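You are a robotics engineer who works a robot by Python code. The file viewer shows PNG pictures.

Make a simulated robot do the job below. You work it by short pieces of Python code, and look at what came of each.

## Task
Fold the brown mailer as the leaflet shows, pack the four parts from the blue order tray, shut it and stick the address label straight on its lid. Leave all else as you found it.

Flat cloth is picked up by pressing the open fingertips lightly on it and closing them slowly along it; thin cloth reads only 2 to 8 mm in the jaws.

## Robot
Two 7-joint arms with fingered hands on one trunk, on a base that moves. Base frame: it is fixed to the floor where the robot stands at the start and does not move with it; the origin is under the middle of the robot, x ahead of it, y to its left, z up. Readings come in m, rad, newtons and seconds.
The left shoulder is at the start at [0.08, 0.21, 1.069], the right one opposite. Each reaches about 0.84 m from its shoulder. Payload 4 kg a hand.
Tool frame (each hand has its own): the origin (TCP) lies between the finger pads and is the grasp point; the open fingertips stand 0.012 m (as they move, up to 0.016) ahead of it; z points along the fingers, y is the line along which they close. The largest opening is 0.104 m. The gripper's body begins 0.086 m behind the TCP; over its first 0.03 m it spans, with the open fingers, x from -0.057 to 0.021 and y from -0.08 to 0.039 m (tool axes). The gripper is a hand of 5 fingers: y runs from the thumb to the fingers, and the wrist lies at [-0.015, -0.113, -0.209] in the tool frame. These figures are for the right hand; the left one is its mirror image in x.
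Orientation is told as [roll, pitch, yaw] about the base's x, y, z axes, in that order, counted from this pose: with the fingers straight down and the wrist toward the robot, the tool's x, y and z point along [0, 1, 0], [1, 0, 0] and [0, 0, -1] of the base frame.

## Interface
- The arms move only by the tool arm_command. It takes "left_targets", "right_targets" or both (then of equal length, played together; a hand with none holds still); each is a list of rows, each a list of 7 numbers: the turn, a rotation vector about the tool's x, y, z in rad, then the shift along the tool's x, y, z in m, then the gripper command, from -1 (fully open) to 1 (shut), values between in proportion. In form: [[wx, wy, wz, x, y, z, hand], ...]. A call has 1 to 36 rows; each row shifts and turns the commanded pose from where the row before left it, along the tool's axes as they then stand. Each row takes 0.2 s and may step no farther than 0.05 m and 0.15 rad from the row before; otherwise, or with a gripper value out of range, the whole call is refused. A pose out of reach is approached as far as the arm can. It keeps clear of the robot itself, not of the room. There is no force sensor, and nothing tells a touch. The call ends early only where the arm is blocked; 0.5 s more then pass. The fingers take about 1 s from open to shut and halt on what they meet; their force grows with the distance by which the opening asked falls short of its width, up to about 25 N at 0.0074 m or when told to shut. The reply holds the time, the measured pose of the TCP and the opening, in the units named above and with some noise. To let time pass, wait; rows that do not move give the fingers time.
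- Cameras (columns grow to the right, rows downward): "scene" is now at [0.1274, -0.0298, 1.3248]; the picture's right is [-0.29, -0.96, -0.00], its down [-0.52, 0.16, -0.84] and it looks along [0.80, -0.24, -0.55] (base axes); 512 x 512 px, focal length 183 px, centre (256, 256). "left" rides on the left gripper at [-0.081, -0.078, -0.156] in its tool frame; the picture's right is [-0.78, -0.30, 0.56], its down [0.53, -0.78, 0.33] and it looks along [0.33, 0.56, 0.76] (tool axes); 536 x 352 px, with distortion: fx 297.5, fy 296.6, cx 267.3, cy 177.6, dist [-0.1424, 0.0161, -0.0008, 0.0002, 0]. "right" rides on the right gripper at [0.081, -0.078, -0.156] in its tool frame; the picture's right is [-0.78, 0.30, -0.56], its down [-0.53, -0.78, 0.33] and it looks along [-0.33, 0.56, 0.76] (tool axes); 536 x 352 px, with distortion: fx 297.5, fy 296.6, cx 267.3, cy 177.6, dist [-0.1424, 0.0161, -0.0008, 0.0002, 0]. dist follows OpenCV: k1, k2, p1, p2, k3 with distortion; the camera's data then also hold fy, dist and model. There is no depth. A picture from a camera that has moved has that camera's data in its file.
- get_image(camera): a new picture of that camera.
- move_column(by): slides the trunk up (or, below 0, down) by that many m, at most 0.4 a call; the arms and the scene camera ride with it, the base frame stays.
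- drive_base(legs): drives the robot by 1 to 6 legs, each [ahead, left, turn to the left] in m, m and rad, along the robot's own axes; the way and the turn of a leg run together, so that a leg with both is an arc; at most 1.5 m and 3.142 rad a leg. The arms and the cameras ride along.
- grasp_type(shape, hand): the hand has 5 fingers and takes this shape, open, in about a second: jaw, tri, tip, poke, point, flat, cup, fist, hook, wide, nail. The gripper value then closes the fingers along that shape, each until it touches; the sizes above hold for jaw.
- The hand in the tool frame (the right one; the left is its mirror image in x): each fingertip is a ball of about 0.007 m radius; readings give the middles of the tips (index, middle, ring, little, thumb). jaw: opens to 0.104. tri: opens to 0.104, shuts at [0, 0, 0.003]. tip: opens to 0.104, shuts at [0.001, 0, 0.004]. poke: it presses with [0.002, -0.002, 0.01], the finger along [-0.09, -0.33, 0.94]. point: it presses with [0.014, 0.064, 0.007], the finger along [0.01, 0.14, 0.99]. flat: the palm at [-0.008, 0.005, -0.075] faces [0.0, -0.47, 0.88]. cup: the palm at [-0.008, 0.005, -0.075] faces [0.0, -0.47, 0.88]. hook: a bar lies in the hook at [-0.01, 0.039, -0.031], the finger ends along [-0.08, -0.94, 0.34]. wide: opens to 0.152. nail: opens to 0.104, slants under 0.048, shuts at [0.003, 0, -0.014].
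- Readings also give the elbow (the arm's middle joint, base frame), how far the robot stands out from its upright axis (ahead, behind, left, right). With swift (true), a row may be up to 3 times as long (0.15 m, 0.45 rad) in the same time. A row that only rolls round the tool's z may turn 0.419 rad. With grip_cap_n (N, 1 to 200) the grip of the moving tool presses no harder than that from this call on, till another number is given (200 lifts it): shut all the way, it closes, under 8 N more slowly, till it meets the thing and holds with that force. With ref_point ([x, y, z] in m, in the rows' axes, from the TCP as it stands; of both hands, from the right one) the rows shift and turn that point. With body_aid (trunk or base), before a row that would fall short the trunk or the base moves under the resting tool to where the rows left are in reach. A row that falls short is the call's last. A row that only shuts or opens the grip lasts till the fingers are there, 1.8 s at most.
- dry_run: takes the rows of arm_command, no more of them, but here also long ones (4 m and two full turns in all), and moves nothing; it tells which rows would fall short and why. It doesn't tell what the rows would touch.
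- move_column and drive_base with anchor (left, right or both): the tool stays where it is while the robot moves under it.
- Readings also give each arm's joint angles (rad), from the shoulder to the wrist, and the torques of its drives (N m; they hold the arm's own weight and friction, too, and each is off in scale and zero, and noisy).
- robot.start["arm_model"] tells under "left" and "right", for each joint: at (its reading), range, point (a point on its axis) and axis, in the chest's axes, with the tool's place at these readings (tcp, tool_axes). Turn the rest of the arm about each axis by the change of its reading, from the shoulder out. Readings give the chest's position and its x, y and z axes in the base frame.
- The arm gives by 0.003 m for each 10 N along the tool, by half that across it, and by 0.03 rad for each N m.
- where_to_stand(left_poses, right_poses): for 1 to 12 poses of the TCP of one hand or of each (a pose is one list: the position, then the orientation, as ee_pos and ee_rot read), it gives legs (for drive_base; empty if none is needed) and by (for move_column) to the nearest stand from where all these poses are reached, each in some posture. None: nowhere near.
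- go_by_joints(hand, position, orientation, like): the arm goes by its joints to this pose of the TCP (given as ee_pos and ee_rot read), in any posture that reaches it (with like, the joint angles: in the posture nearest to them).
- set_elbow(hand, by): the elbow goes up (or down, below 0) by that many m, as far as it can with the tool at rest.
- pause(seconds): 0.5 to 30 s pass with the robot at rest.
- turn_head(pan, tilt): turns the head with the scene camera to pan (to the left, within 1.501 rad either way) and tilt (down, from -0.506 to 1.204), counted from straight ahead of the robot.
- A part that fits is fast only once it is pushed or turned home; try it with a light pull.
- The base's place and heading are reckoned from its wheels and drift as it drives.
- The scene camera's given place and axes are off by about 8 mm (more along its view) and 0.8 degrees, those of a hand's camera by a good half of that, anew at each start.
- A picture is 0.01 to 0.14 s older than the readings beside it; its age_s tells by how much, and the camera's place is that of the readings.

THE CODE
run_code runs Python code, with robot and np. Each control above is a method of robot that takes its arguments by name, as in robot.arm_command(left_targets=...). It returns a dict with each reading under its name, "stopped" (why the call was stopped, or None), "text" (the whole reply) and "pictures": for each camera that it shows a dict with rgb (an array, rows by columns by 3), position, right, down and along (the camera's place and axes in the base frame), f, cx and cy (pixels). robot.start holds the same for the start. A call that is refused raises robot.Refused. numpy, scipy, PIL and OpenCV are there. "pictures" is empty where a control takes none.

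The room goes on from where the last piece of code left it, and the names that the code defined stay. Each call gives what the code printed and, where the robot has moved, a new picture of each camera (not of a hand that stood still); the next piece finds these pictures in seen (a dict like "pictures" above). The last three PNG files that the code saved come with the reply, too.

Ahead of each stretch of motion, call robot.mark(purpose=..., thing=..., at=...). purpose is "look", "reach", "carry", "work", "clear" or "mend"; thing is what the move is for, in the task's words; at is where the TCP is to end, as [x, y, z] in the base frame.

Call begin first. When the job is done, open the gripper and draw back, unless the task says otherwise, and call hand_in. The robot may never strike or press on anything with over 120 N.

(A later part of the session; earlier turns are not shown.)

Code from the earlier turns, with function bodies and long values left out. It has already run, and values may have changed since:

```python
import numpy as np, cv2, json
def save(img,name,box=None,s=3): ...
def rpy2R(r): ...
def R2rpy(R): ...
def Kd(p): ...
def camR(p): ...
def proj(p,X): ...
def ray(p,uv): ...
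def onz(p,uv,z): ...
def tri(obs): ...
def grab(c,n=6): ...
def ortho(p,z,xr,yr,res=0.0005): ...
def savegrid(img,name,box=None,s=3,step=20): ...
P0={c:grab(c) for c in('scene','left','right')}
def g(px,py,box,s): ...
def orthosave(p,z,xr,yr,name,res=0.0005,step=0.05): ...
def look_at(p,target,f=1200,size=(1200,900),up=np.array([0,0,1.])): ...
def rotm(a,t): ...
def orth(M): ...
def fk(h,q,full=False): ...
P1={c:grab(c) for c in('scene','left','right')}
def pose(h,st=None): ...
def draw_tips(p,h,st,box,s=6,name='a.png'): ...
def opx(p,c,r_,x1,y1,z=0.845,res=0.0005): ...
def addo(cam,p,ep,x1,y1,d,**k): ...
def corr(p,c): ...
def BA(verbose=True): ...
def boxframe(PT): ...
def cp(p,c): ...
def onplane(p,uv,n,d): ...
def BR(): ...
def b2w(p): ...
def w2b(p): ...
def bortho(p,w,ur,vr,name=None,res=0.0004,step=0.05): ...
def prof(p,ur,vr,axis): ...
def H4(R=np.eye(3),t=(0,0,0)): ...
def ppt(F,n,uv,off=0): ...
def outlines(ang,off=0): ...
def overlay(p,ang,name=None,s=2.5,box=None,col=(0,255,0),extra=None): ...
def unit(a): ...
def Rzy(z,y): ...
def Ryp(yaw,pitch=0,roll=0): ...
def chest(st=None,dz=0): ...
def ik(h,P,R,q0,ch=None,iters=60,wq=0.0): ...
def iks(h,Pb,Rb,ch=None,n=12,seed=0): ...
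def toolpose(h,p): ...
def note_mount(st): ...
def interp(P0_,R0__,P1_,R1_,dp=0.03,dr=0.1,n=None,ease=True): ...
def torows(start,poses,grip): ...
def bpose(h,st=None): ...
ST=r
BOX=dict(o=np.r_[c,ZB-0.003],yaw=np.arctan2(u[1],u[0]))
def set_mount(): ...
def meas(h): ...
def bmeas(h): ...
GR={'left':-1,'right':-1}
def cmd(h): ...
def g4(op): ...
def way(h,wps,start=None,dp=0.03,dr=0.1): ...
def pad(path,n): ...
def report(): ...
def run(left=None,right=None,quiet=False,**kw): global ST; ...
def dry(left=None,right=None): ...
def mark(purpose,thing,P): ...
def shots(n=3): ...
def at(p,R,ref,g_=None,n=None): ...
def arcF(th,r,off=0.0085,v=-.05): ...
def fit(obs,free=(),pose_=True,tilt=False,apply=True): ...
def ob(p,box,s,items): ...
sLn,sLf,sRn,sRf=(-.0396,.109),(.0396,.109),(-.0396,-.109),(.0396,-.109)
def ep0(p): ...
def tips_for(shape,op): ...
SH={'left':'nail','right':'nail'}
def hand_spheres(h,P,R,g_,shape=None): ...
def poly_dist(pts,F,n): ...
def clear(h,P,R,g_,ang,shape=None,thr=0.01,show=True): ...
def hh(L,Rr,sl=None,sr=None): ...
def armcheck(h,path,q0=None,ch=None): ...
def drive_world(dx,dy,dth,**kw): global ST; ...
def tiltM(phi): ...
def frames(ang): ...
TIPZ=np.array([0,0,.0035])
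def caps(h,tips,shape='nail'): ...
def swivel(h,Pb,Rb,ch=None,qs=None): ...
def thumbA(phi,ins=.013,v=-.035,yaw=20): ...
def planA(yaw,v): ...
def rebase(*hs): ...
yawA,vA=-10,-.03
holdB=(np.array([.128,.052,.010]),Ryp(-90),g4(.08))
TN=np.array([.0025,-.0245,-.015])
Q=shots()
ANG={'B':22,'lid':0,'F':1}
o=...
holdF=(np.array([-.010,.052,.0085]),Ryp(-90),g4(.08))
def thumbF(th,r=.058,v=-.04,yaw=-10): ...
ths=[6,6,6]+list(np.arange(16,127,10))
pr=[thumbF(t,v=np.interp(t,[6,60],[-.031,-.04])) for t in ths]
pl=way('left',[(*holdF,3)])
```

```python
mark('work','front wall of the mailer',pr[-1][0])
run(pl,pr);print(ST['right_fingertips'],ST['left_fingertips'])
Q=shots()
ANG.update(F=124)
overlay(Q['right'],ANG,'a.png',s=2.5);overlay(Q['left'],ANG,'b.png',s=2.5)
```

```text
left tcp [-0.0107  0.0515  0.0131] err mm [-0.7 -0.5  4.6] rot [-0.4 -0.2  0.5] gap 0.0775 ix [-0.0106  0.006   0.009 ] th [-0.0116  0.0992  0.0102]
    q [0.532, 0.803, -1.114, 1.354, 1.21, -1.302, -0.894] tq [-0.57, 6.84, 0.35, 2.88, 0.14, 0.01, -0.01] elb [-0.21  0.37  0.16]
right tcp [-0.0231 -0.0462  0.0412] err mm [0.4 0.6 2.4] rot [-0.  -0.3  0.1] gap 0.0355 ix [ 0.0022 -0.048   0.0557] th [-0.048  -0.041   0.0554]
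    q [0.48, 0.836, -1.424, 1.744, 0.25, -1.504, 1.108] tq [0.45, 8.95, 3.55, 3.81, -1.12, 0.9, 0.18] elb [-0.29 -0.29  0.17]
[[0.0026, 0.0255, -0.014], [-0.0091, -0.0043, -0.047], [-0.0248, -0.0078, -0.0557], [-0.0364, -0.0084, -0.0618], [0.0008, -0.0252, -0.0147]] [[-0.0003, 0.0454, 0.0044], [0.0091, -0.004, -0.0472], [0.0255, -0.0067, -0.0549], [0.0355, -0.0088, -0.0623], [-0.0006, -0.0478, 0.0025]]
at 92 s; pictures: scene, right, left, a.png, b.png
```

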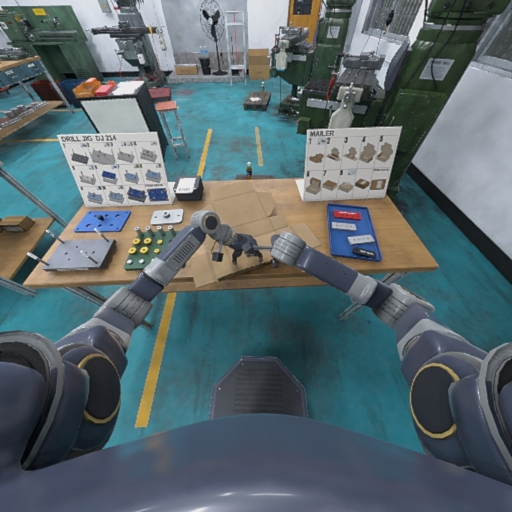

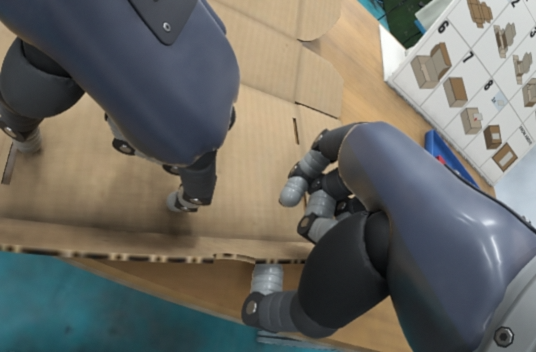

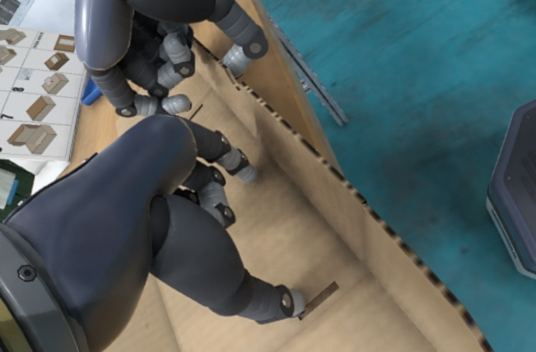

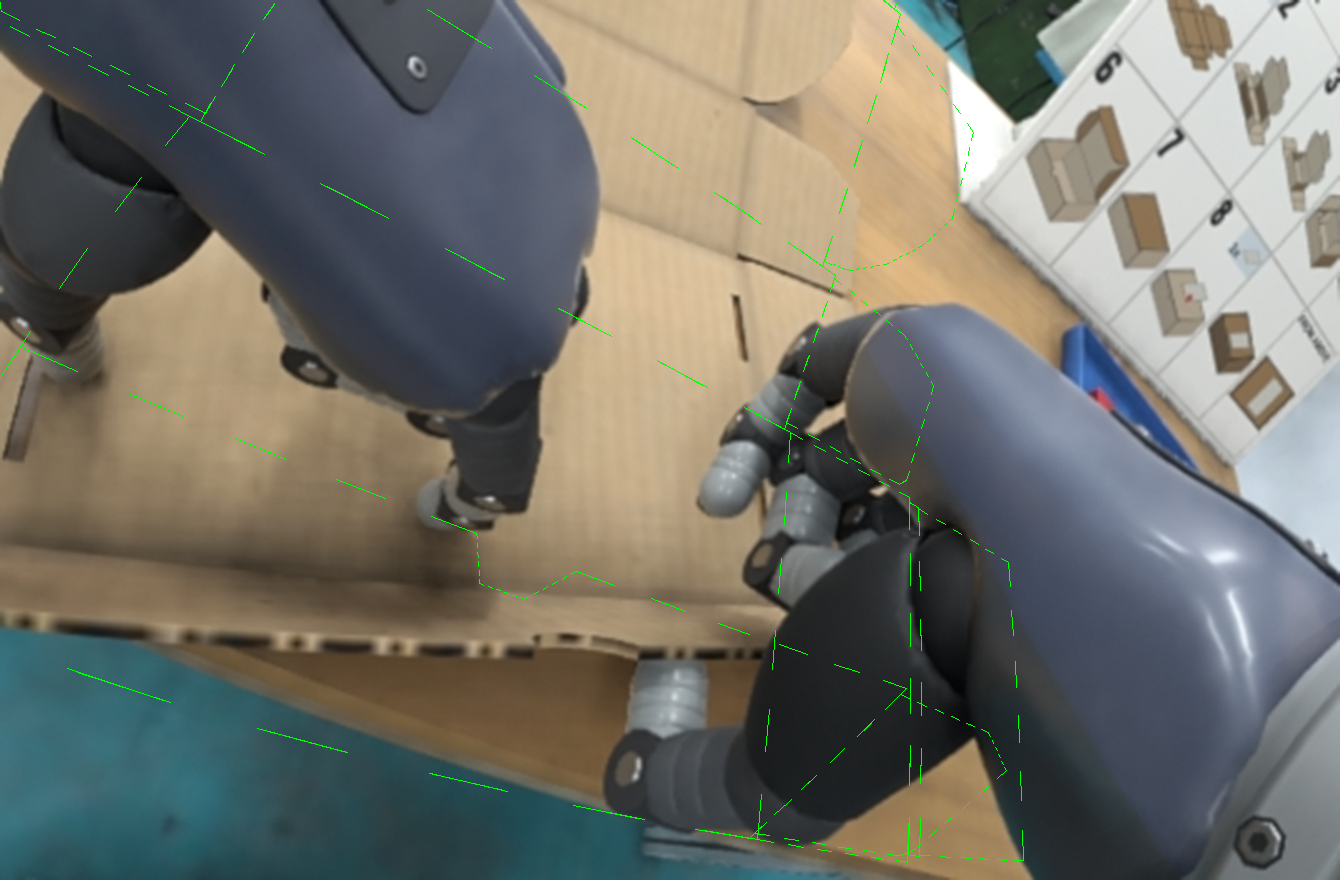

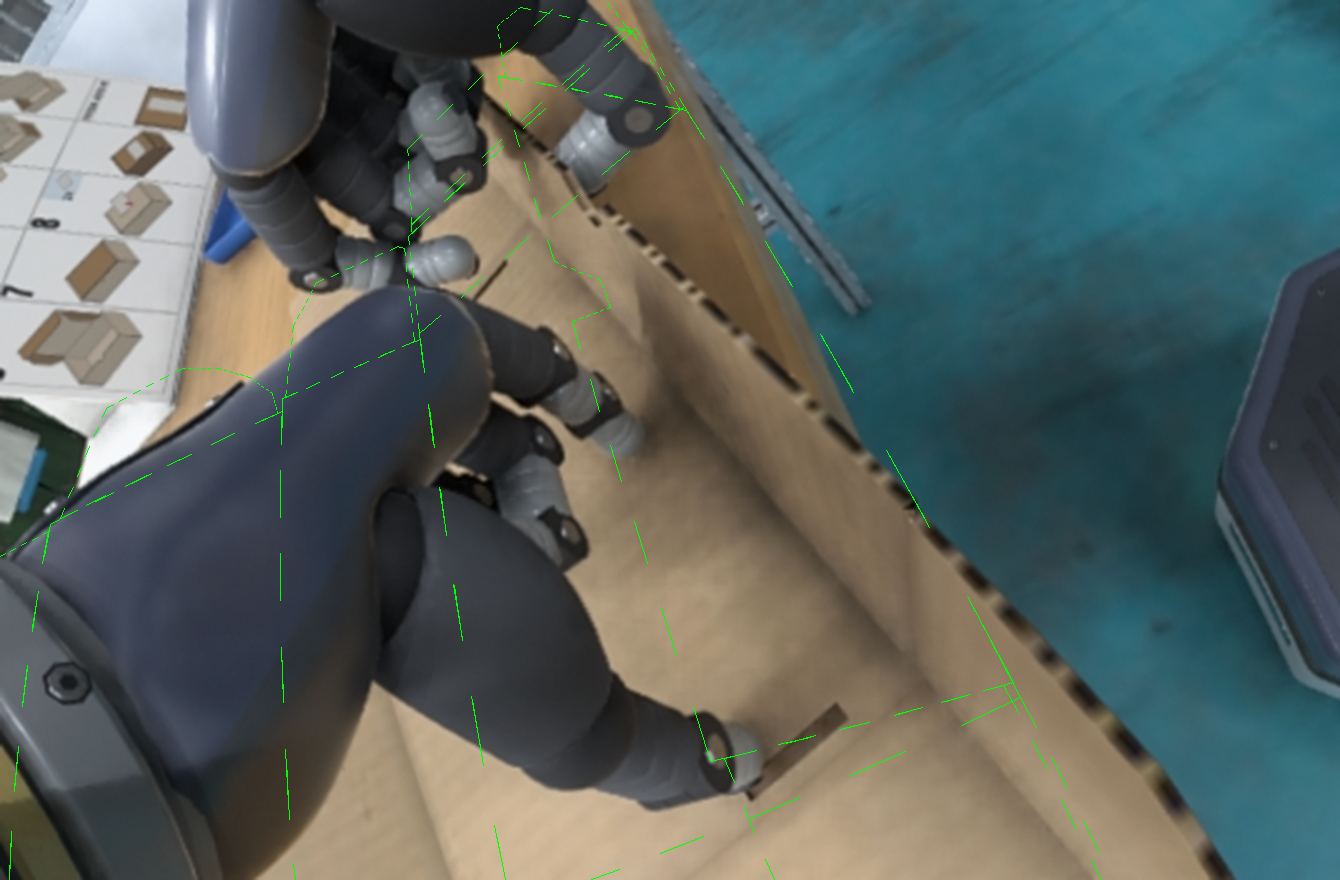

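```python
ANG.update(F=90)
o=ob(Q['right'],(0,0),2.5,[((22,408),'base',sLn,0),((741,327),'base',sRf,0),((739,257),'base',(.076,-.112)),((744,98),'lid',(.1475,-.1044)),((532,652),'F',(-.146,.011),0),((640,654),'F',(-.146,-.011),0),((100,633),'F',((-.146,0),(-.146,.1)),0)])+ob(Q['left'],(0,0),2.5,[((796,752),'base',sLn,0),((610,217),'F',(-.146,.011),0),((1160,785),'F',((-.146,0),(-.146,.1)),0)])
fit(o,['B','F'])
print(BOX)
overlay(Q['scene'],ANG,'a.png',s=6,box=(110,160,370,320));overlay(Q['right'],ANG,'b.png',s=2.5)
report()
```

```text
shift mm (box) [42.2 11.8 -0. ] dyaw 14.73 tilt [-0. -0.] {'B': np.float64(22.7), 'F': np.float64(70.9)} res [ 1.4 -1.3 -1.8  1.7 -1.8  0.6  0.2  0.4  0.6  0.5 -0.5  0.5 -1.2  1.2
  2.2 -2.5 -2.3  0.8]
{'o': array([ 0.67724811, -0.24867265,  0.84990399]), 'yaw': np.float64(0.29135100293971095)}
left tcp [-0.041   0.0518  0.0131] err mm [-0.8 -0.4  4.6] rot [-0.4 -0.1  0.5] gap 0.0775 ix [-0.0525  0.0078  0.009 ] th [-0.0298  0.0982  0.0102]
    q [0.532, 0.803, -1.114, 1.354, 1.21, -1.302, -0.894] tq [-0.57, 6.84, 0.35, 2.88, 0.14, 0.01, -0.01] elb [-0.16  0.41  0.16]
right tcp [-0.0778 -0.0395  0.0412] err mm [0.5 0.4 2.4] rot [-0.1 -0.3  0.1] gap 0.0355 ix [-0.0538 -0.0477  0.0557] th [-0.1007 -0.0281  0.0554]
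    q [0.48, 0.836, -1.424, 1.744, 0.25, -1.504, 1.108] tq [0.45, 8.95, 3.55, 3.81, -1.12, 0.9, 0.18] elb [-0.4  -0.21  0.17]
at 92 s; pictures: a.png, b.png
```

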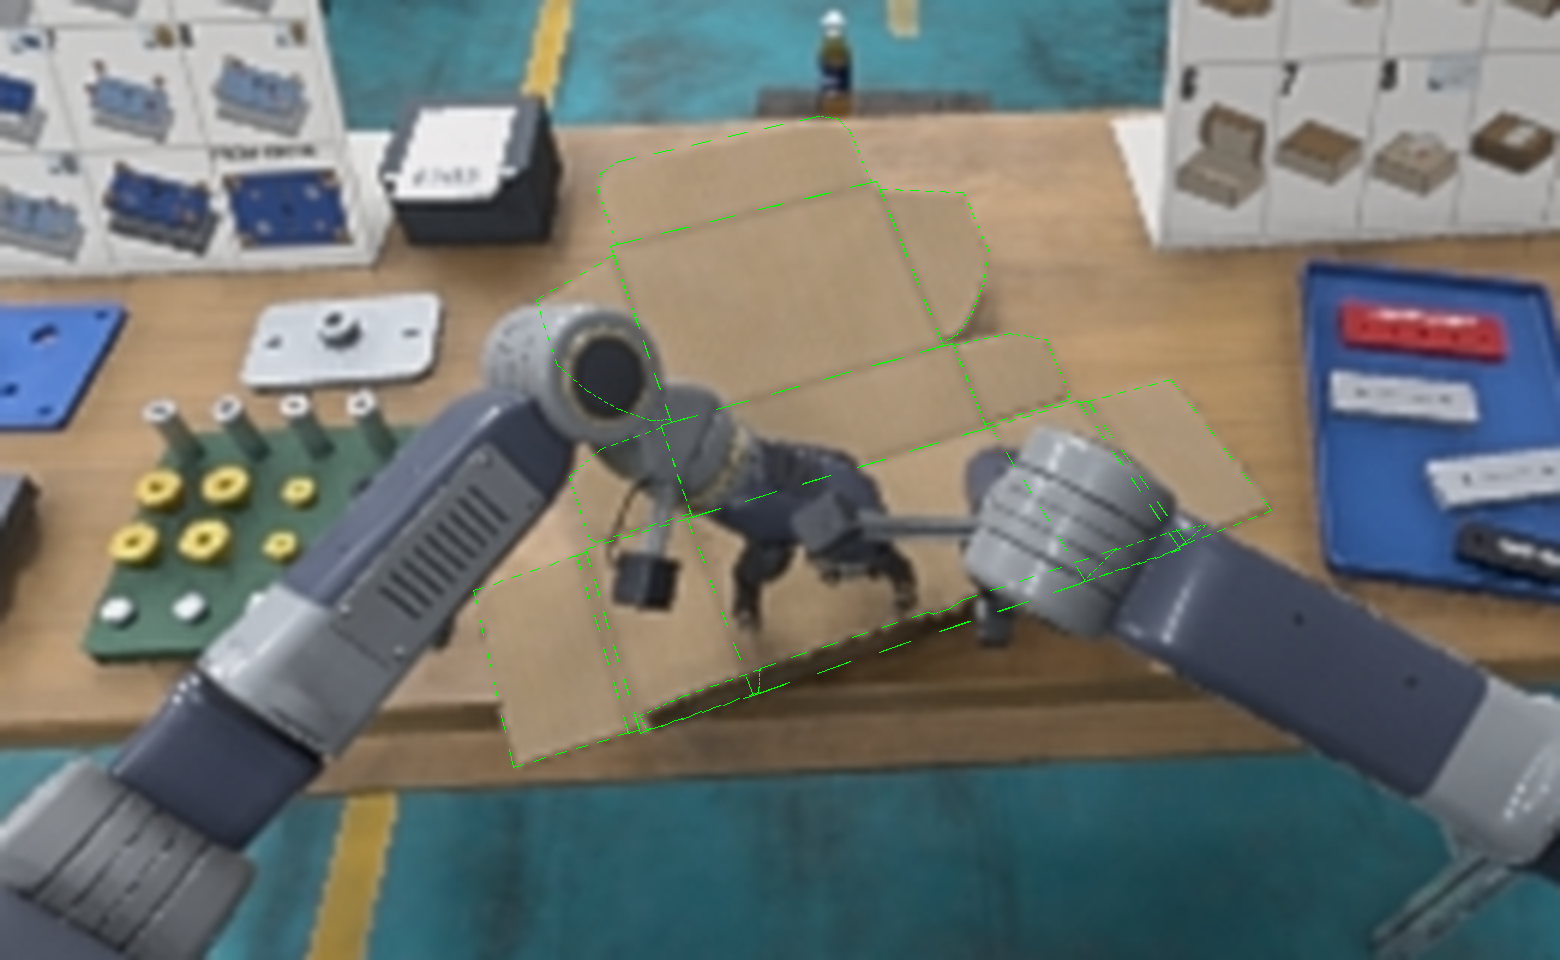

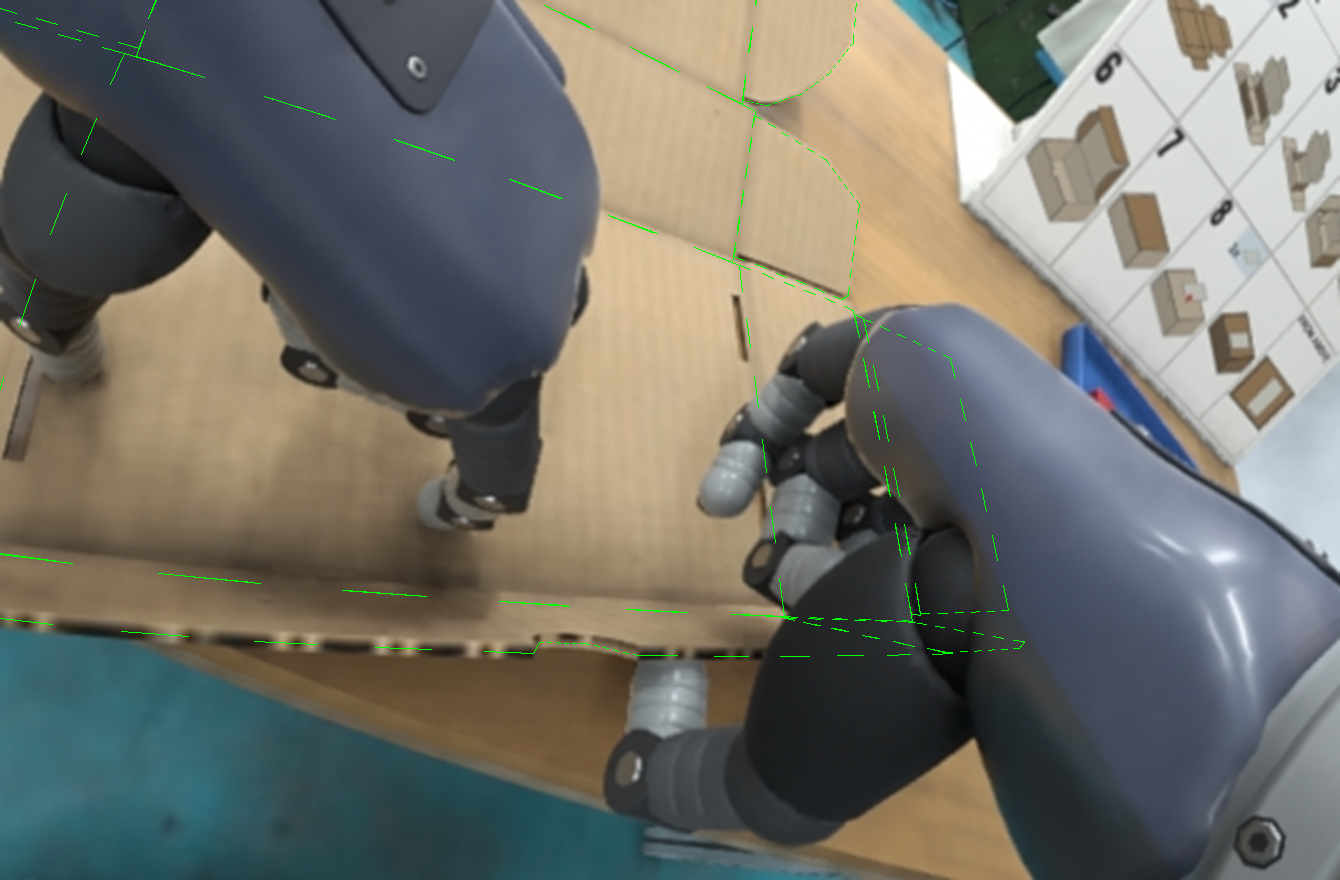

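```python
def Rx(a): return rotm([1,0,0],np.radians(a))
def Ry(a): return rotm([0,1,0],np.radians(a))
def Rz(a): return rotm([0,0,1],np.radians(a))
def lean(R,a): return Ry(-a)@R   # top of the hand toward the robot
def touch(h,P,R,g_,ang,dirn,names,shape=None,target=0):
    "slide along dirn until the hand just touches the named panels"
    F=frames(ang);P=np.array(P,float)
    for i in range(12):
        sp,rad=hand_spheres(h,P,R,g_,shape);d=min((poly_dist(sp,F,n)-rad).min() for n in names);P=P+dirn*(d-target)*.9
    return P
def pushB(B,vt=.088):
    rho=np.interp(B,[22,60,122],[28,58,92]);pd=np.interp(B,[22,60,100],[0,8,27]);op=np.interp(B,[22,70,105],[.08,.075,.05])
    r_=np.interp(B,[22,60,122],[.125,.112,.112])
    y=np.array([np.sin(np.radians(rho)),0,-np.cos(np.radians(rho))]);R_=Rzy([0,-1,0],y)
    R_=rotm(y,np.radians(pd))@R_
    if R_[2,2]>0: R_=rotm(y,np.radians(-2*pd))@R_
    a={'B':B,'F':42};nb=np.array([np.sin(np.radians(B)),0,-np.cos(np.radians(B))])
    p=ppt(frames(a),'B',(.0746+r_,vt),-.035);P=p-R_@np.array([-.006,op/2+.007,.003])
    return touch('left',P,R_,g4(op),a,-nb,['B','lid'],'jaw'),R_,g4(op)
for ln in(25,35):
  Rh=lean(Ryp(90),ln);holdR=(np.array([-.03,.012,.0095])-Rh@TIPZ,Rh,g4(.09))
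  print('lean',ln)
  for B in(22,40,60,80,100,112,122):
    a={'B':B,'F':42,'lid':3 if B>100 else 0};w=pushB(B)
    print(B,clear('left',*w,a,'jaw'),{k:v for k,v in clear('right',*holdR,a,thr=.03).items() if k in('lid','tuck','B','F','dR','dL')},hh(w,holdR,'jaw'),'wrist',np.round(w[0]+w[1]@[.015,-.113,-.209],2))
```

```text
lean 25
22 {'B': (6, [43, 47, -17]), 'lid': (0, [-6, 47, 3]), 'eBL': (-2, [44, 36, -68]), 'dL': (-11, [-4, 39, -62]), 'table': (8, [43, 49, -35])} {} 159 wrist [0.1  0.3  0.17]
40 {'B': (2, [43, 46, -17]), 'lid': (0, [-6, 46, 3]), 'eBL': (-2, [44, 40, -63]), 'dL': (-11, [-4, 39, -62])} {} 124 wrist [0.06 0.3  0.18]
60 {'B': (0, [43, 45, -17]), 'lid': (1, [11, 45, 4]), 'eBL': (-3, [44, 40, -63]), 'dL': (-11, [-4, 36, -66])} {} 85 wrist [0.01 0.3  0.18]
80 {'B': (3, [43, 41, -17]), 'lid': (0, [28, 42, 0]), 'eBL': (-2, [43, 41, -17]), 'dL': (-10, [-6, 26, -83])} {} 61 wrist [-0.02  0.3   0.21]
100 {'B': (8, [28, 35, 0]), 'lid': (0, [28, 35, 0]), 'eBL': (4, [43, 34, -17]), 'dL': (-6, [-4, 6, -96])} {} 44 wrist [-0.06  0.29  0.22]
112 {'B': (8, [28, 33, 0]), 'lid': (1, [28, 33, 0]), 'eBL': (5, [43, 32, -17]), 'dL': (-6, [0, -22, -92])} {} 36 wrist [-0.09  0.29  0.2 ]
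122 {'B': (9, [28, 33, 0]), 'lid': (1, [28, 33, 0]), 'eBL': (6, [43, 32, -17]), 'dL': (-11, [0, -25, -85])} {'lid': (4, [-15, -86, -174]), 'tuck': (-14, [-15, -113, -209]), 'dR': (16, [-15, -86, -174])} 34 wrist [-0.11  0.29  0.18]
lean 35
22 {'B': (6, [43, 47, -17]), 'lid': (0, [-6, 47, 3]), 'eBL': (-2, [44, 36, -68]), 'dL': (-11, [-4, 39, -62]), 'table': (8, [43, 49, -35])} {} 169 wrist [0.1  0.3  0.17]
40 {'B': (2, [43, 46, -17]), 'lid': (0, [-6, 46, 3]), 'eBL': (-2, [44, 40, -63]), 'dL': (-11, [-4, 39, -62])} {} 139 wrist [0.06 0.3  0.18]
60 {'B': (0, [43, 45, -17]), 'lid': (1, [11, 45, 4]), 'eBL': (-3, [44, 40, -63]), 'dL': (-11, [-4, 36, -66])} {} 99 wrist [0.01 0.3  0.18]
80 {'B': (3, [43, 41, -17]), 'lid': (0, [28, 42, 0]), 'eBL': (-2, [43, 41, -17]), 'dL': (-10, [-6, 26, -83])} {} 74 wrist [-0.02  0.3   0.21]
100 {'B': (8, [28, 35, 0]), 'lid': (0, [28, 35, 0]), 'eBL': (4, [43, 34, -17]), 'dL': (-6, [-4, 6, -96])} {} 54 wrist [-0.06  0.29  0.22]
112 {'B': (8, [28, 33, 0]), 'lid': (1, [28, 33, 0]), 'eBL': (5, [43, 32, -17]), 'dL': (-6, [0, -22, -92])} {} 42 wrist [-0.09  0.29  0.2 ]
122 {'B': (9, [28, 33, 0]), 'lid': (1, [28, 33, 0]), 'eBL': (6, [43, 32, -17]), 'dL': (-11, [0, -25, -85])} {'lid': (26, [-44, 26, -83]), 'tuck': (23, [-15, -113, -209])} 36 wrist [-0.11  0.29  0.18]
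at 92 s; pictures: none, as the robot has not moved
```

```python
def pushB(B):
    rho=np.interp(B,[22,60,122],[27,58,98]);pd=np.interp(B,[22,60,100],[0,4,20]);op=np.interp(B,[22,70,105],[.085,.08,.06])
    r_=np.interp(B,[22,60,122],[.115,.10,.10]);vt=np.interp(B,[22,60,122],[.104,.100,.104])
    y=np.array([np.sin(np.radians(rho)),0,-np.cos(np.radians(rho))]);R_=Rzy([0,-1,0],y)
    R1_=rotm(y,np.radians(pd))@R_;R_=R1_ if R1_[2,2]<=0 else rotm(y,np.radians(-pd))@R_
    a={'B':B,'F':42};nb=np.array([np.sin(np.radians(B)),0,-np.cos(np.radians(B))])
    p=ppt(frames(a),'B',(.0746+r_,vt),-.035);P=p-R_@np.array([-.006,op/2+.007,.003])
    return touch('left',P,R_,g4(op),a,-nb,['B','lid','dL','eBL'],'jaw'),R_,g4(op)
Rh=lean(Ryp(90),34);holdR=(np.array([-.028,.022,.0095])-Rh@TIPZ,Rh,g4(.09))
for B in(22,40,60,80,100,112,122):
    a={'B':B,'F':42,'lid':3 if B>100 else 0};w=pushB(B)
    print(B,clear('left',*w,a,'jaw'),{k:v for k,v in clear('right',*holdR,a,thr=.03).items() if k in('lid','tuck','B','F','dR','dL')},hh(w,holdR,'jaw'),'wrist',np.round(w[0]+w[1]@[.015,-.113,-.209],2))
# ways in
w0=pushB(22);nb=np.array([np.sin(np.radians(22)),0,-np.cos(np.radians(22))])
pre=(w0[0]+nb*.005+[0,.085,.004],w0[1],w0[2]);Pl_,Rl_=cmd('left')
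mid=(np.array([.06,.21,.15]),Rzy([.2,-.6,-.75],[1,0,0]),w0[2])
pl=way('left',[(Pl_+[0,0,.0],Rl_,None,3),(Pl_+[0.01,0.01,.07],Rl_,None,2),mid,pre],dr=0.14,dp=.035)
Pr_,Rr_=cmd('right')
pr=way('right',[(Pr_+[-.032,0,-.012],Rr_,None,3),(Pr_+[-.04,0,.04],Rr_,None,2),(holdR[0]+[-.01,-.02,.085],Rh,holdR[2]),(holdR[0]+[0,0,.012],Rh,None,3)],dr=.12)
print(len(pl),len(pr));n=max(len(pl),len(pr));a={'B':22.7,'F':42}
print([hh(x,y,'jaw') for x,y in zip(pad(pl,n),pad(pr,n))])
print([clear('left',*q,a,'jaw') for q in pl[5:]]);print([clear('right',*q,a) for q in pr])
armcheck('left',pl+[pushB(B) for B in range(22,123,10)]);armcheck('right',pr)
dry(pl+[pushB(B) for B in range(22,123,10)],pr)
```

```text
22 {'eBL': (0, [44, 26, -83]), 'dL': (9, [-4, 39, -62]), 'table': (-8, [43, 47, -44])} {} 161 wrist [0.1  0.32 0.16]
40 {'eBL': (0, [43, 19, -87]), 'table': (4, [43, 49, -35])} {} 134 wrist [0.06 0.31 0.16]
60 {'eBL': (0, [43, 19, -87])} {} 103 wrist [0.02 0.31 0.15]
80 {'B': (3, [28, 45, 0]), 'lid': (5, [11, 44, 4]), 'eBL': (0, [43, 44, -54]), 'dL': (4, [-4, 38, -62])} {} 65 wrist [-0.03  0.31  0.17]
100 {'B': (4, [28, 40, 0]), 'lid': (7, [11, 39, 4]), 'eBL': (0, [43, 39, -17]), 'dL': (5, [28, 40, 0])} {} 50 wrist [-0.07  0.31  0.17]
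112 {'B': (5, [28, 38, 0]), 'lid': (9, [11, 37, 4]), 'eBL': (0, [43, 37, -17]), 'dL': (5, [28, 38, 0])} {} 43 wrist [-0.09  0.31  0.15]
122 {'B': (6, [28, 38, 0]), 'eBL': (0, [43, 37, -17]), 'dL': (5, [28, 38, 0])} {'lid': (23, [-44, 26, -83]), 'tuck': (17, [-15, -113, -209])} 40 wrist [-0.11  0.31  0.13]
31 26
[35, 39, 43, 51, 60, 63, 67, 71, 78, 85, 93, 102, 112, 134, 147, 152, 152, 152, 153, 155, 151, 150, 151, 153, 155, 158, 165, 172, 181, 191, 202]
[{}, {}, {}, {}, {}, {}, {}, {}, {}, {}, {}, {}, {}, {}, {}, {}, {}, {}, {}, {}, {}, {}, {}, {'table': (9, [43, 50, -17])}, {'table': (-1, [43, 50, -17])}, {'table': (-8, [43, 47, -44])}]
[{'F': (-3, [0, -37, -21])}, {'F': (-8, [0, -25, -14])}, {'F': (2, [0, -25, -14])}, {}, {}, {}, {}, {}, {}, {}, {}, {}, {}, {}, {}, {}, {}, {}, {}, {}, {}, {}, {}, {}, {}, {}]
left ik err 0.0000 margin 0.55 elbow w 0.074 end q [ 0.77 -0.08 -0.54  1.75  1.13 -0.77  0.04]
right ik err 0.0000 margin 0.35 elbow w 0.143 end q [ 0.51  0.79 -1.26  1.41  1.28 -0.99 -1.58]
every row is in reach
left
at 92 s; pictures: scene
```

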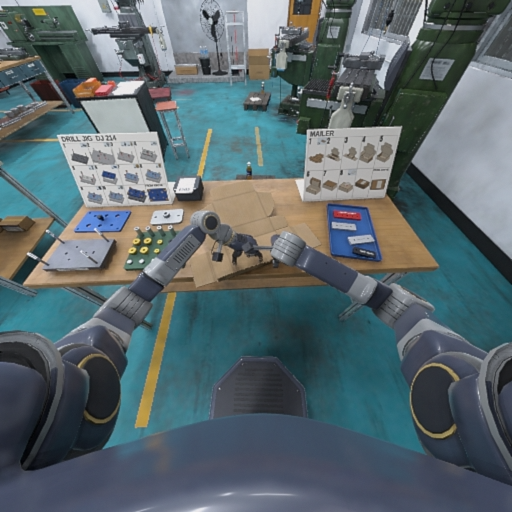

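```python
L0=ep0(cp(P0['left'],'left'))
for nm,a_,b_ in [('post4',(447,305),(363,404)),('post1',(186,486),(160,411)),('boss',(265,273),(338,324)),('ybush',(281,667),(133,541))]:
    print(nm,tri([(L0,g(*a_,(236,0),4)),(Q['scene'],g(*b_,(110,160),6))]))
print('label corner',tri([(cp(P1['left'],'left'),g(721,594,(130,100),5)),(Q['scene'],g(489,195,(110,160),6))]))
OBST={'green':((.622,.03,.85),(.825,.27,.868)),'greenparts':((.64,.04,.85),(.77,.26,.895)),'posts':((.775,.085,.85),(.815,.26,.92)),'plate':((.865,.08,.85),(.97,.23,.89)),'disp':((1.0,.0,.85),(1.15,.135,.95)),'blue':((.6,-.80,.85),(.93,-.545,.872)),'leaf':((.96,-.95,.85),(1.17,-.5,1.1))}
def obst(h,P,R,g_,shape=None,thr=.02):
    sp,rad=hand_spheres(h,P,R,g_,shape);W=b2w(sp);out={}
    for n,(lo,hi) in OBST.items():
        d=(np.linalg.norm(np.maximum(0,np.maximum(np.array(lo)-W,W-np.array(hi))),axis=1)-rad).min()
        if d<thr: out[n]=round(float(d)*1e3)
    return out
def pushB(B):
    rho=np.interp(B,[22,60,122],[24,56,98]);pd=np.interp(B,[22,60,100],[3,6,20]);op=np.interp(B,[22,70,105],[.085,.08,.06])
    r_=np.interp(B,[22,60,122],[.148,.122,.108]);vt=np.interp(B,[22,60,122],[.112,.106,.102])
    y=np.array([np.sin(np.radians(rho)),0,-np.cos(np.radians(rho))]);R_=Rzy([0,-1,0],y)
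    if B<50: R_=Rx(pd)@R_
    else: R_=Rx(pd)@R_
    a={'B':B,'F':42};nb=np.array([np.sin(np.radians(B)),0,-np.cos(np.radians(B))])
    p=ppt(frames(a),'B',(.0746+r_,vt),-.035);P=p-R_@np.array([-.006,op/2+.007,.003])
    return touch('left',P,R_,g4(op),a,-nb,['B','lid','dL','eBL'],'jaw'),R_,g4(op)
for B in(22,40,60,80,100,112,122):
    a={'B':B,'F':42};w=pushB(B)
    print(B,clear('left',*w,a,'jaw'),obst('left',*w,'jaw'),hh(w,holdR,'jaw'),'z',np.round(w[1][:,2],2),'wrist',np.round(w[0]+w[1]@[.015,-.113,-.209],2))
w0=pushB(22);pre=(w0[0]+nb*.006+[0,.072,.004],w0[1],w0[2]);print(clear('left',*pre,a|{'B':22.7},'jaw'),obst('left',*pre,'jaw'))
```

```text
post4 (array([0.79049297, 0.09567404, 0.9079523 ]), [array([0.3, 0.6]), array([-0. , -0.3])])
post1 (array([0.79629414, 0.23184801, 0.90781213]), [array([0.3, 0.6]), array([-0. , -0.3])])
boss (array([0.91852913, 0.15251331, 0.87043533]), [array([0.6, 0.8]), array([-0.1, -0.5])])
ybush (array([0.70487086, 0.23668491, 0.88166913]), [array([0.1, 0.2]), array([ 0. , -0.1])])
label corner (array([0.99249787, 0.03021028, 0.92274697]), [array([-0.2,  0.1]), array([0.1, 0. ])])
22 {'dL': (0, [-5, 41, -57])} {} 198 z [ 0.   -1.   -0.05] wrist [0.13 0.32 0.19]
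40 {'dL': (0, [-4, 39, -62])} {} 160 z [ 0.   -1.   -0.08] wrist [0.08 0.31 0.2 ]
60 {'eBL': (9, [43, 46, -49]), 'dL': (0, [-4, 39, -62])} {} 110 z [ 0.   -0.99 -0.1 ] wrist [0.01 0.31 0.19]
80 {'eBL': (5, [43, 44, -17]), 'dL': (0, [-4, 36, -66])} {} 74 z [ 0.   -0.97 -0.22] wrist [-0.04  0.3   0.2 ]
100 {'B': (8, [28, 40, 0]), 'lid': (4, [11, 39, 4]), 'eBL': (1, [43, 39, -17]), 'dL': (0, [28, 40, 0])} {} 46 z [ 0.   -0.94 -0.34] wrist [-0.08  0.3   0.19]
112 {'B': (6, [28, 38, 0]), 'lid': (5, [11, 37, 4]), 'eBL': (0, [43, 37, -17]), 'dL': (1, [28, 38, 0])} {} 41 z [ 0.   -0.94 -0.34] wrist [-0.1   0.31  0.16]
122 {'B': (6, [28, 38, 0]), 'lid': (7, [11, 37, 4]), 'eBL': (0, [43, 37, -17]), 'dL': (2, [28, 38, 0])} {} 41 z [ 0.   -0.94 -0.34] wrist [-0.11  0.32  0.14]
{'table': (9, [43, 50, -35])} {'green': -5, 'greenparts': -13, 'posts': -5}
at 92 s; pictures: none, as the robot has not moved
```

```python
OBST['posts']=((.78,.085,.85),(.807,.242,.909));OBST['disp']=((.99,.0,.85),(1.15,.135,.935))
def pushB(B):
    rho=np.interp(B,[22,60,122],[22,56,98]);pd=np.interp(B,[22,60,100],[20,16,20]);op=np.interp(B,[22,70,105],[.085,.08,.06])
    r_=np.interp(B,[22,60,122],[.158,.125,.108]);vt=np.interp(B,[22,60,122],[.128,.112,.102])
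    y=np.array([np.sin(np.radians(rho)),0,-np.cos(np.radians(rho))]);R_=Rx(pd)@Rzy([0,-1,0],y)
    a={'B':B,'F':42};nb=np.array([np.sin(np.radians(B)),0,-np.cos(np.radians(B))])
    p=ppt(frames(a),'B',(.0746+r_,vt),-.035);P=p-R_@np.array([-.006,op/2+.007,.003])
    return touch('left',P,R_,g4(op),a,-nb,['B','lid','dL','eBL'],'jaw'),R_,g4(op)
for B in(22,40,60,80,100,112,122):
    a={'B':B,'F':42};w=pushB(B)
    print(B,clear('left',*w,a,'jaw'),obst('left',*w,'jaw'),hh(w,holdR,'jaw'),'ix',np.round(w[0]+w[1]@[-.006,.049,.003],3),'wrist',np.round(w[0]+w[1]@[.015,-.113,-.209],2))
a={'B':22.7,'F':42}
w0=pushB(22);pre=(w0[0]+[0.002,.052,0],w0[1],w0[2]);pre2=(pre[0]+[0,0.005,.055],pre[1],pre[2])
for q in(pre2,pre): print(clear('left',*q,a,'jaw'),obst('left',*q,'jaw'))
mid=(np.array([.07,.17,.14]),Rzy([.15,-.4,-.9],[1,0,0]),w0[2])
pl=way('left',[(Pl_,Rl_,None,3),(Pl_+[0.01,0.01,.07],Rl_,None,2),mid,pre2],dr=0.14,dp=.035)
pr=way('right',[(Pr_+[-.018,0,-.009],Rr_,None,1),(Pr_+[-.036,0,-.018],Rr_,None,2),(Pr_+[-.04,0,.04],Rr_,None,2),(holdR[0]+[-.01,-.02,.085],Rh,holdR[2]),(holdR[0]+[0,0,.012],Rh,None,3)],dr=.12)
print(len(pl),len(pr));n=max(len(pl),len(pr))
print([hh(x,y,'jaw') for x,y in zip(pad(pl,n),pad(pr,n))])
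print([clear('left',*q,a,'jaw')|obst('left',*q,'jaw') for q in pl[5:]]);print([clear('right',*q,a) for q in pr])
armcheck('left',pl+[pre]+[pushB(B) for B in range(22,123,10)])
dry(pl+[pre]+[pushB(B) for B in range(22,123,10)],pr)
```

```text
22 {'dL': (0, [-5, 47, -48])} {} 208 ix [0.231 0.128 0.037] wrist [0.15 0.28 0.24]
40 {'dL': (0, [-5, 41, -57])} {} 166 ix [0.202 0.121 0.071] wrist [0.09 0.29 0.25]
60 {'dL': (0, [-4, 39, -62])} {} 115 ix [0.162 0.112 0.095] wrist [0.02 0.3  0.22]
80 {'eBL': (8, [43, 44, -17]), 'dL': (0, [-4, 36, -66])} {} 76 ix [0.121 0.109 0.114] wrist [-0.04  0.3   0.21]
100 {'B': (9, [28, 40, 0]), 'lid': (5, [11, 39, 4]), 'eBL': (2, [43, 39, -17]), 'dL': (0, [28, 40, 0])} {} 48 ix [0.082 0.106 0.116] wrist [-0.08  0.31  0.19]
112 {'B': (6, [28, 38, 0]), 'lid': (5, [11, 37, 4]), 'eBL': (0, [43, 37, -17]), 'dL': (0, [28, 38, 0])} {} 41 ix [0.062 0.104 0.111] wrist [-0.1   0.31  0.16]
122 {'B': (6, [28, 38, 0]), 'lid': (7, [11, 37, 4]), 'eBL': (0, [43, 37, -17]), 'dL': (2, [28, 38, 0])} {} 41 ix [0.048 0.101 0.106] wrist [-0.11  0.32  0.14]
{} {}
{} {'green': 10, 'greenparts': 4}
30 26
[37, 40, 45, 52, 60, 61, 64, 68, 74, 82, 91, 101, 111, 132, 135, 132, 130, 128, 128, 129, 132, 139, 147, 152, 162, 177, 192, 208, 223, 240]
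[{}, {}, {}, {}, {}, {}, {}, {}, {}, {}, {}, {}, {}, {}, {}, {}, {}, {}, {}, {}, {}, {}, {}, {}, {}]
[{'F': (-9, [0, -33, -19])}, {'F': (0, [0, -25, -14])}, {'F': (1, [-25, 3, -38])}, {'F': (10, [0, -25, -14])}, {}, {}, {}, {}, {}, {}, {}, {}, {}, {}, {}, {}, {}, {}, {}, {}, {}, {}, {}, {}, {}, {}]
left ik err 0.0000 margin 0.63 elbow w 0.075 end q [ 0.9  -0.07 -0.65  1.77  1.13 -0.85  0.05]
every row is in reach
left
at 92 s; pictures: scene
```

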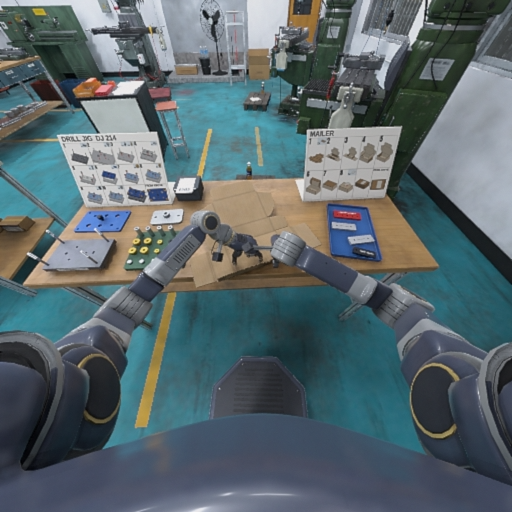

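```python
pl=[(a_,b_,-1 if i>6 else c_) for i,(a_,b_,c_) in enumerate(pl)]
mark('reach','back wall and lid of the mailer',pl[-1][0])
run(pl,pr)
ST=robot.grasp_type(shape='jaw',hand='left');SH['left']='jaw';GR['left']=-1
rebase('left','right');print(ST['right_fingertips'],ST['left_fingertips'])
Q=shots();ANG.update(F=42)
overlay(Q['right'],ANG,'a.png',s=2.5);overlay(Q['left'],ANG,'b.png',s=2.5);overlay(Q['scene'],ANG,'c.png',s=6,box=(110,160,370,320))
```

```text
left tcp [0.2092 0.1737 0.1338] err mm [0.4 0.8 0.4] rot [0.4 0.1 0.4] gap 0.0978 ix [0.2311 0.1906 0.0825] th [0.1869 0.1537 0.1852]
    q [0.48, 0.984, -0.302, 0.932, 0.798, -1.515, 1.578] tq [0.21, 11.08, -0.11, 5.39, 0.5, 0.41, 0.0] elb [-0.13  0.39  0.19]
right tcp [-0.0288  0.0226  0.0249] err mm [1.2 0.6 0.5] rot [ 0.2  0.4 -0. ] gap 0.0894 ix [-0.0266  0.0749  0.0216] th [-0.0266 -0.0304  0.0224]
    q [0.538, 1.211, -1.765, 1.424, 1.742, -0.588, -1.524] tq [0.1, 10.91, 4.96, 2.66, 0.37, 0.72, 0.09] elb [-0.37 -0.26  0.27]
[[0.0001, 0.0523, 0.0041], [-0.0091, -0.0043, -0.047], [-0.0248, -0.0078, -0.0557], [-0.0364, -0.0084, -0.0618], [-0.0005, -0.053, 0.0032]] [[-0.0057, 0.0553, 0.0045], [0.0103, 0.0538, 0.004], [0.0284, 0.0499, 0.0012], [0.0431, 0.046, -0.0141], [0.0002, -0.0595, 0.0007]]
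at 103 s; pictures: scene, right, left, a.png, b.png, c.png
```

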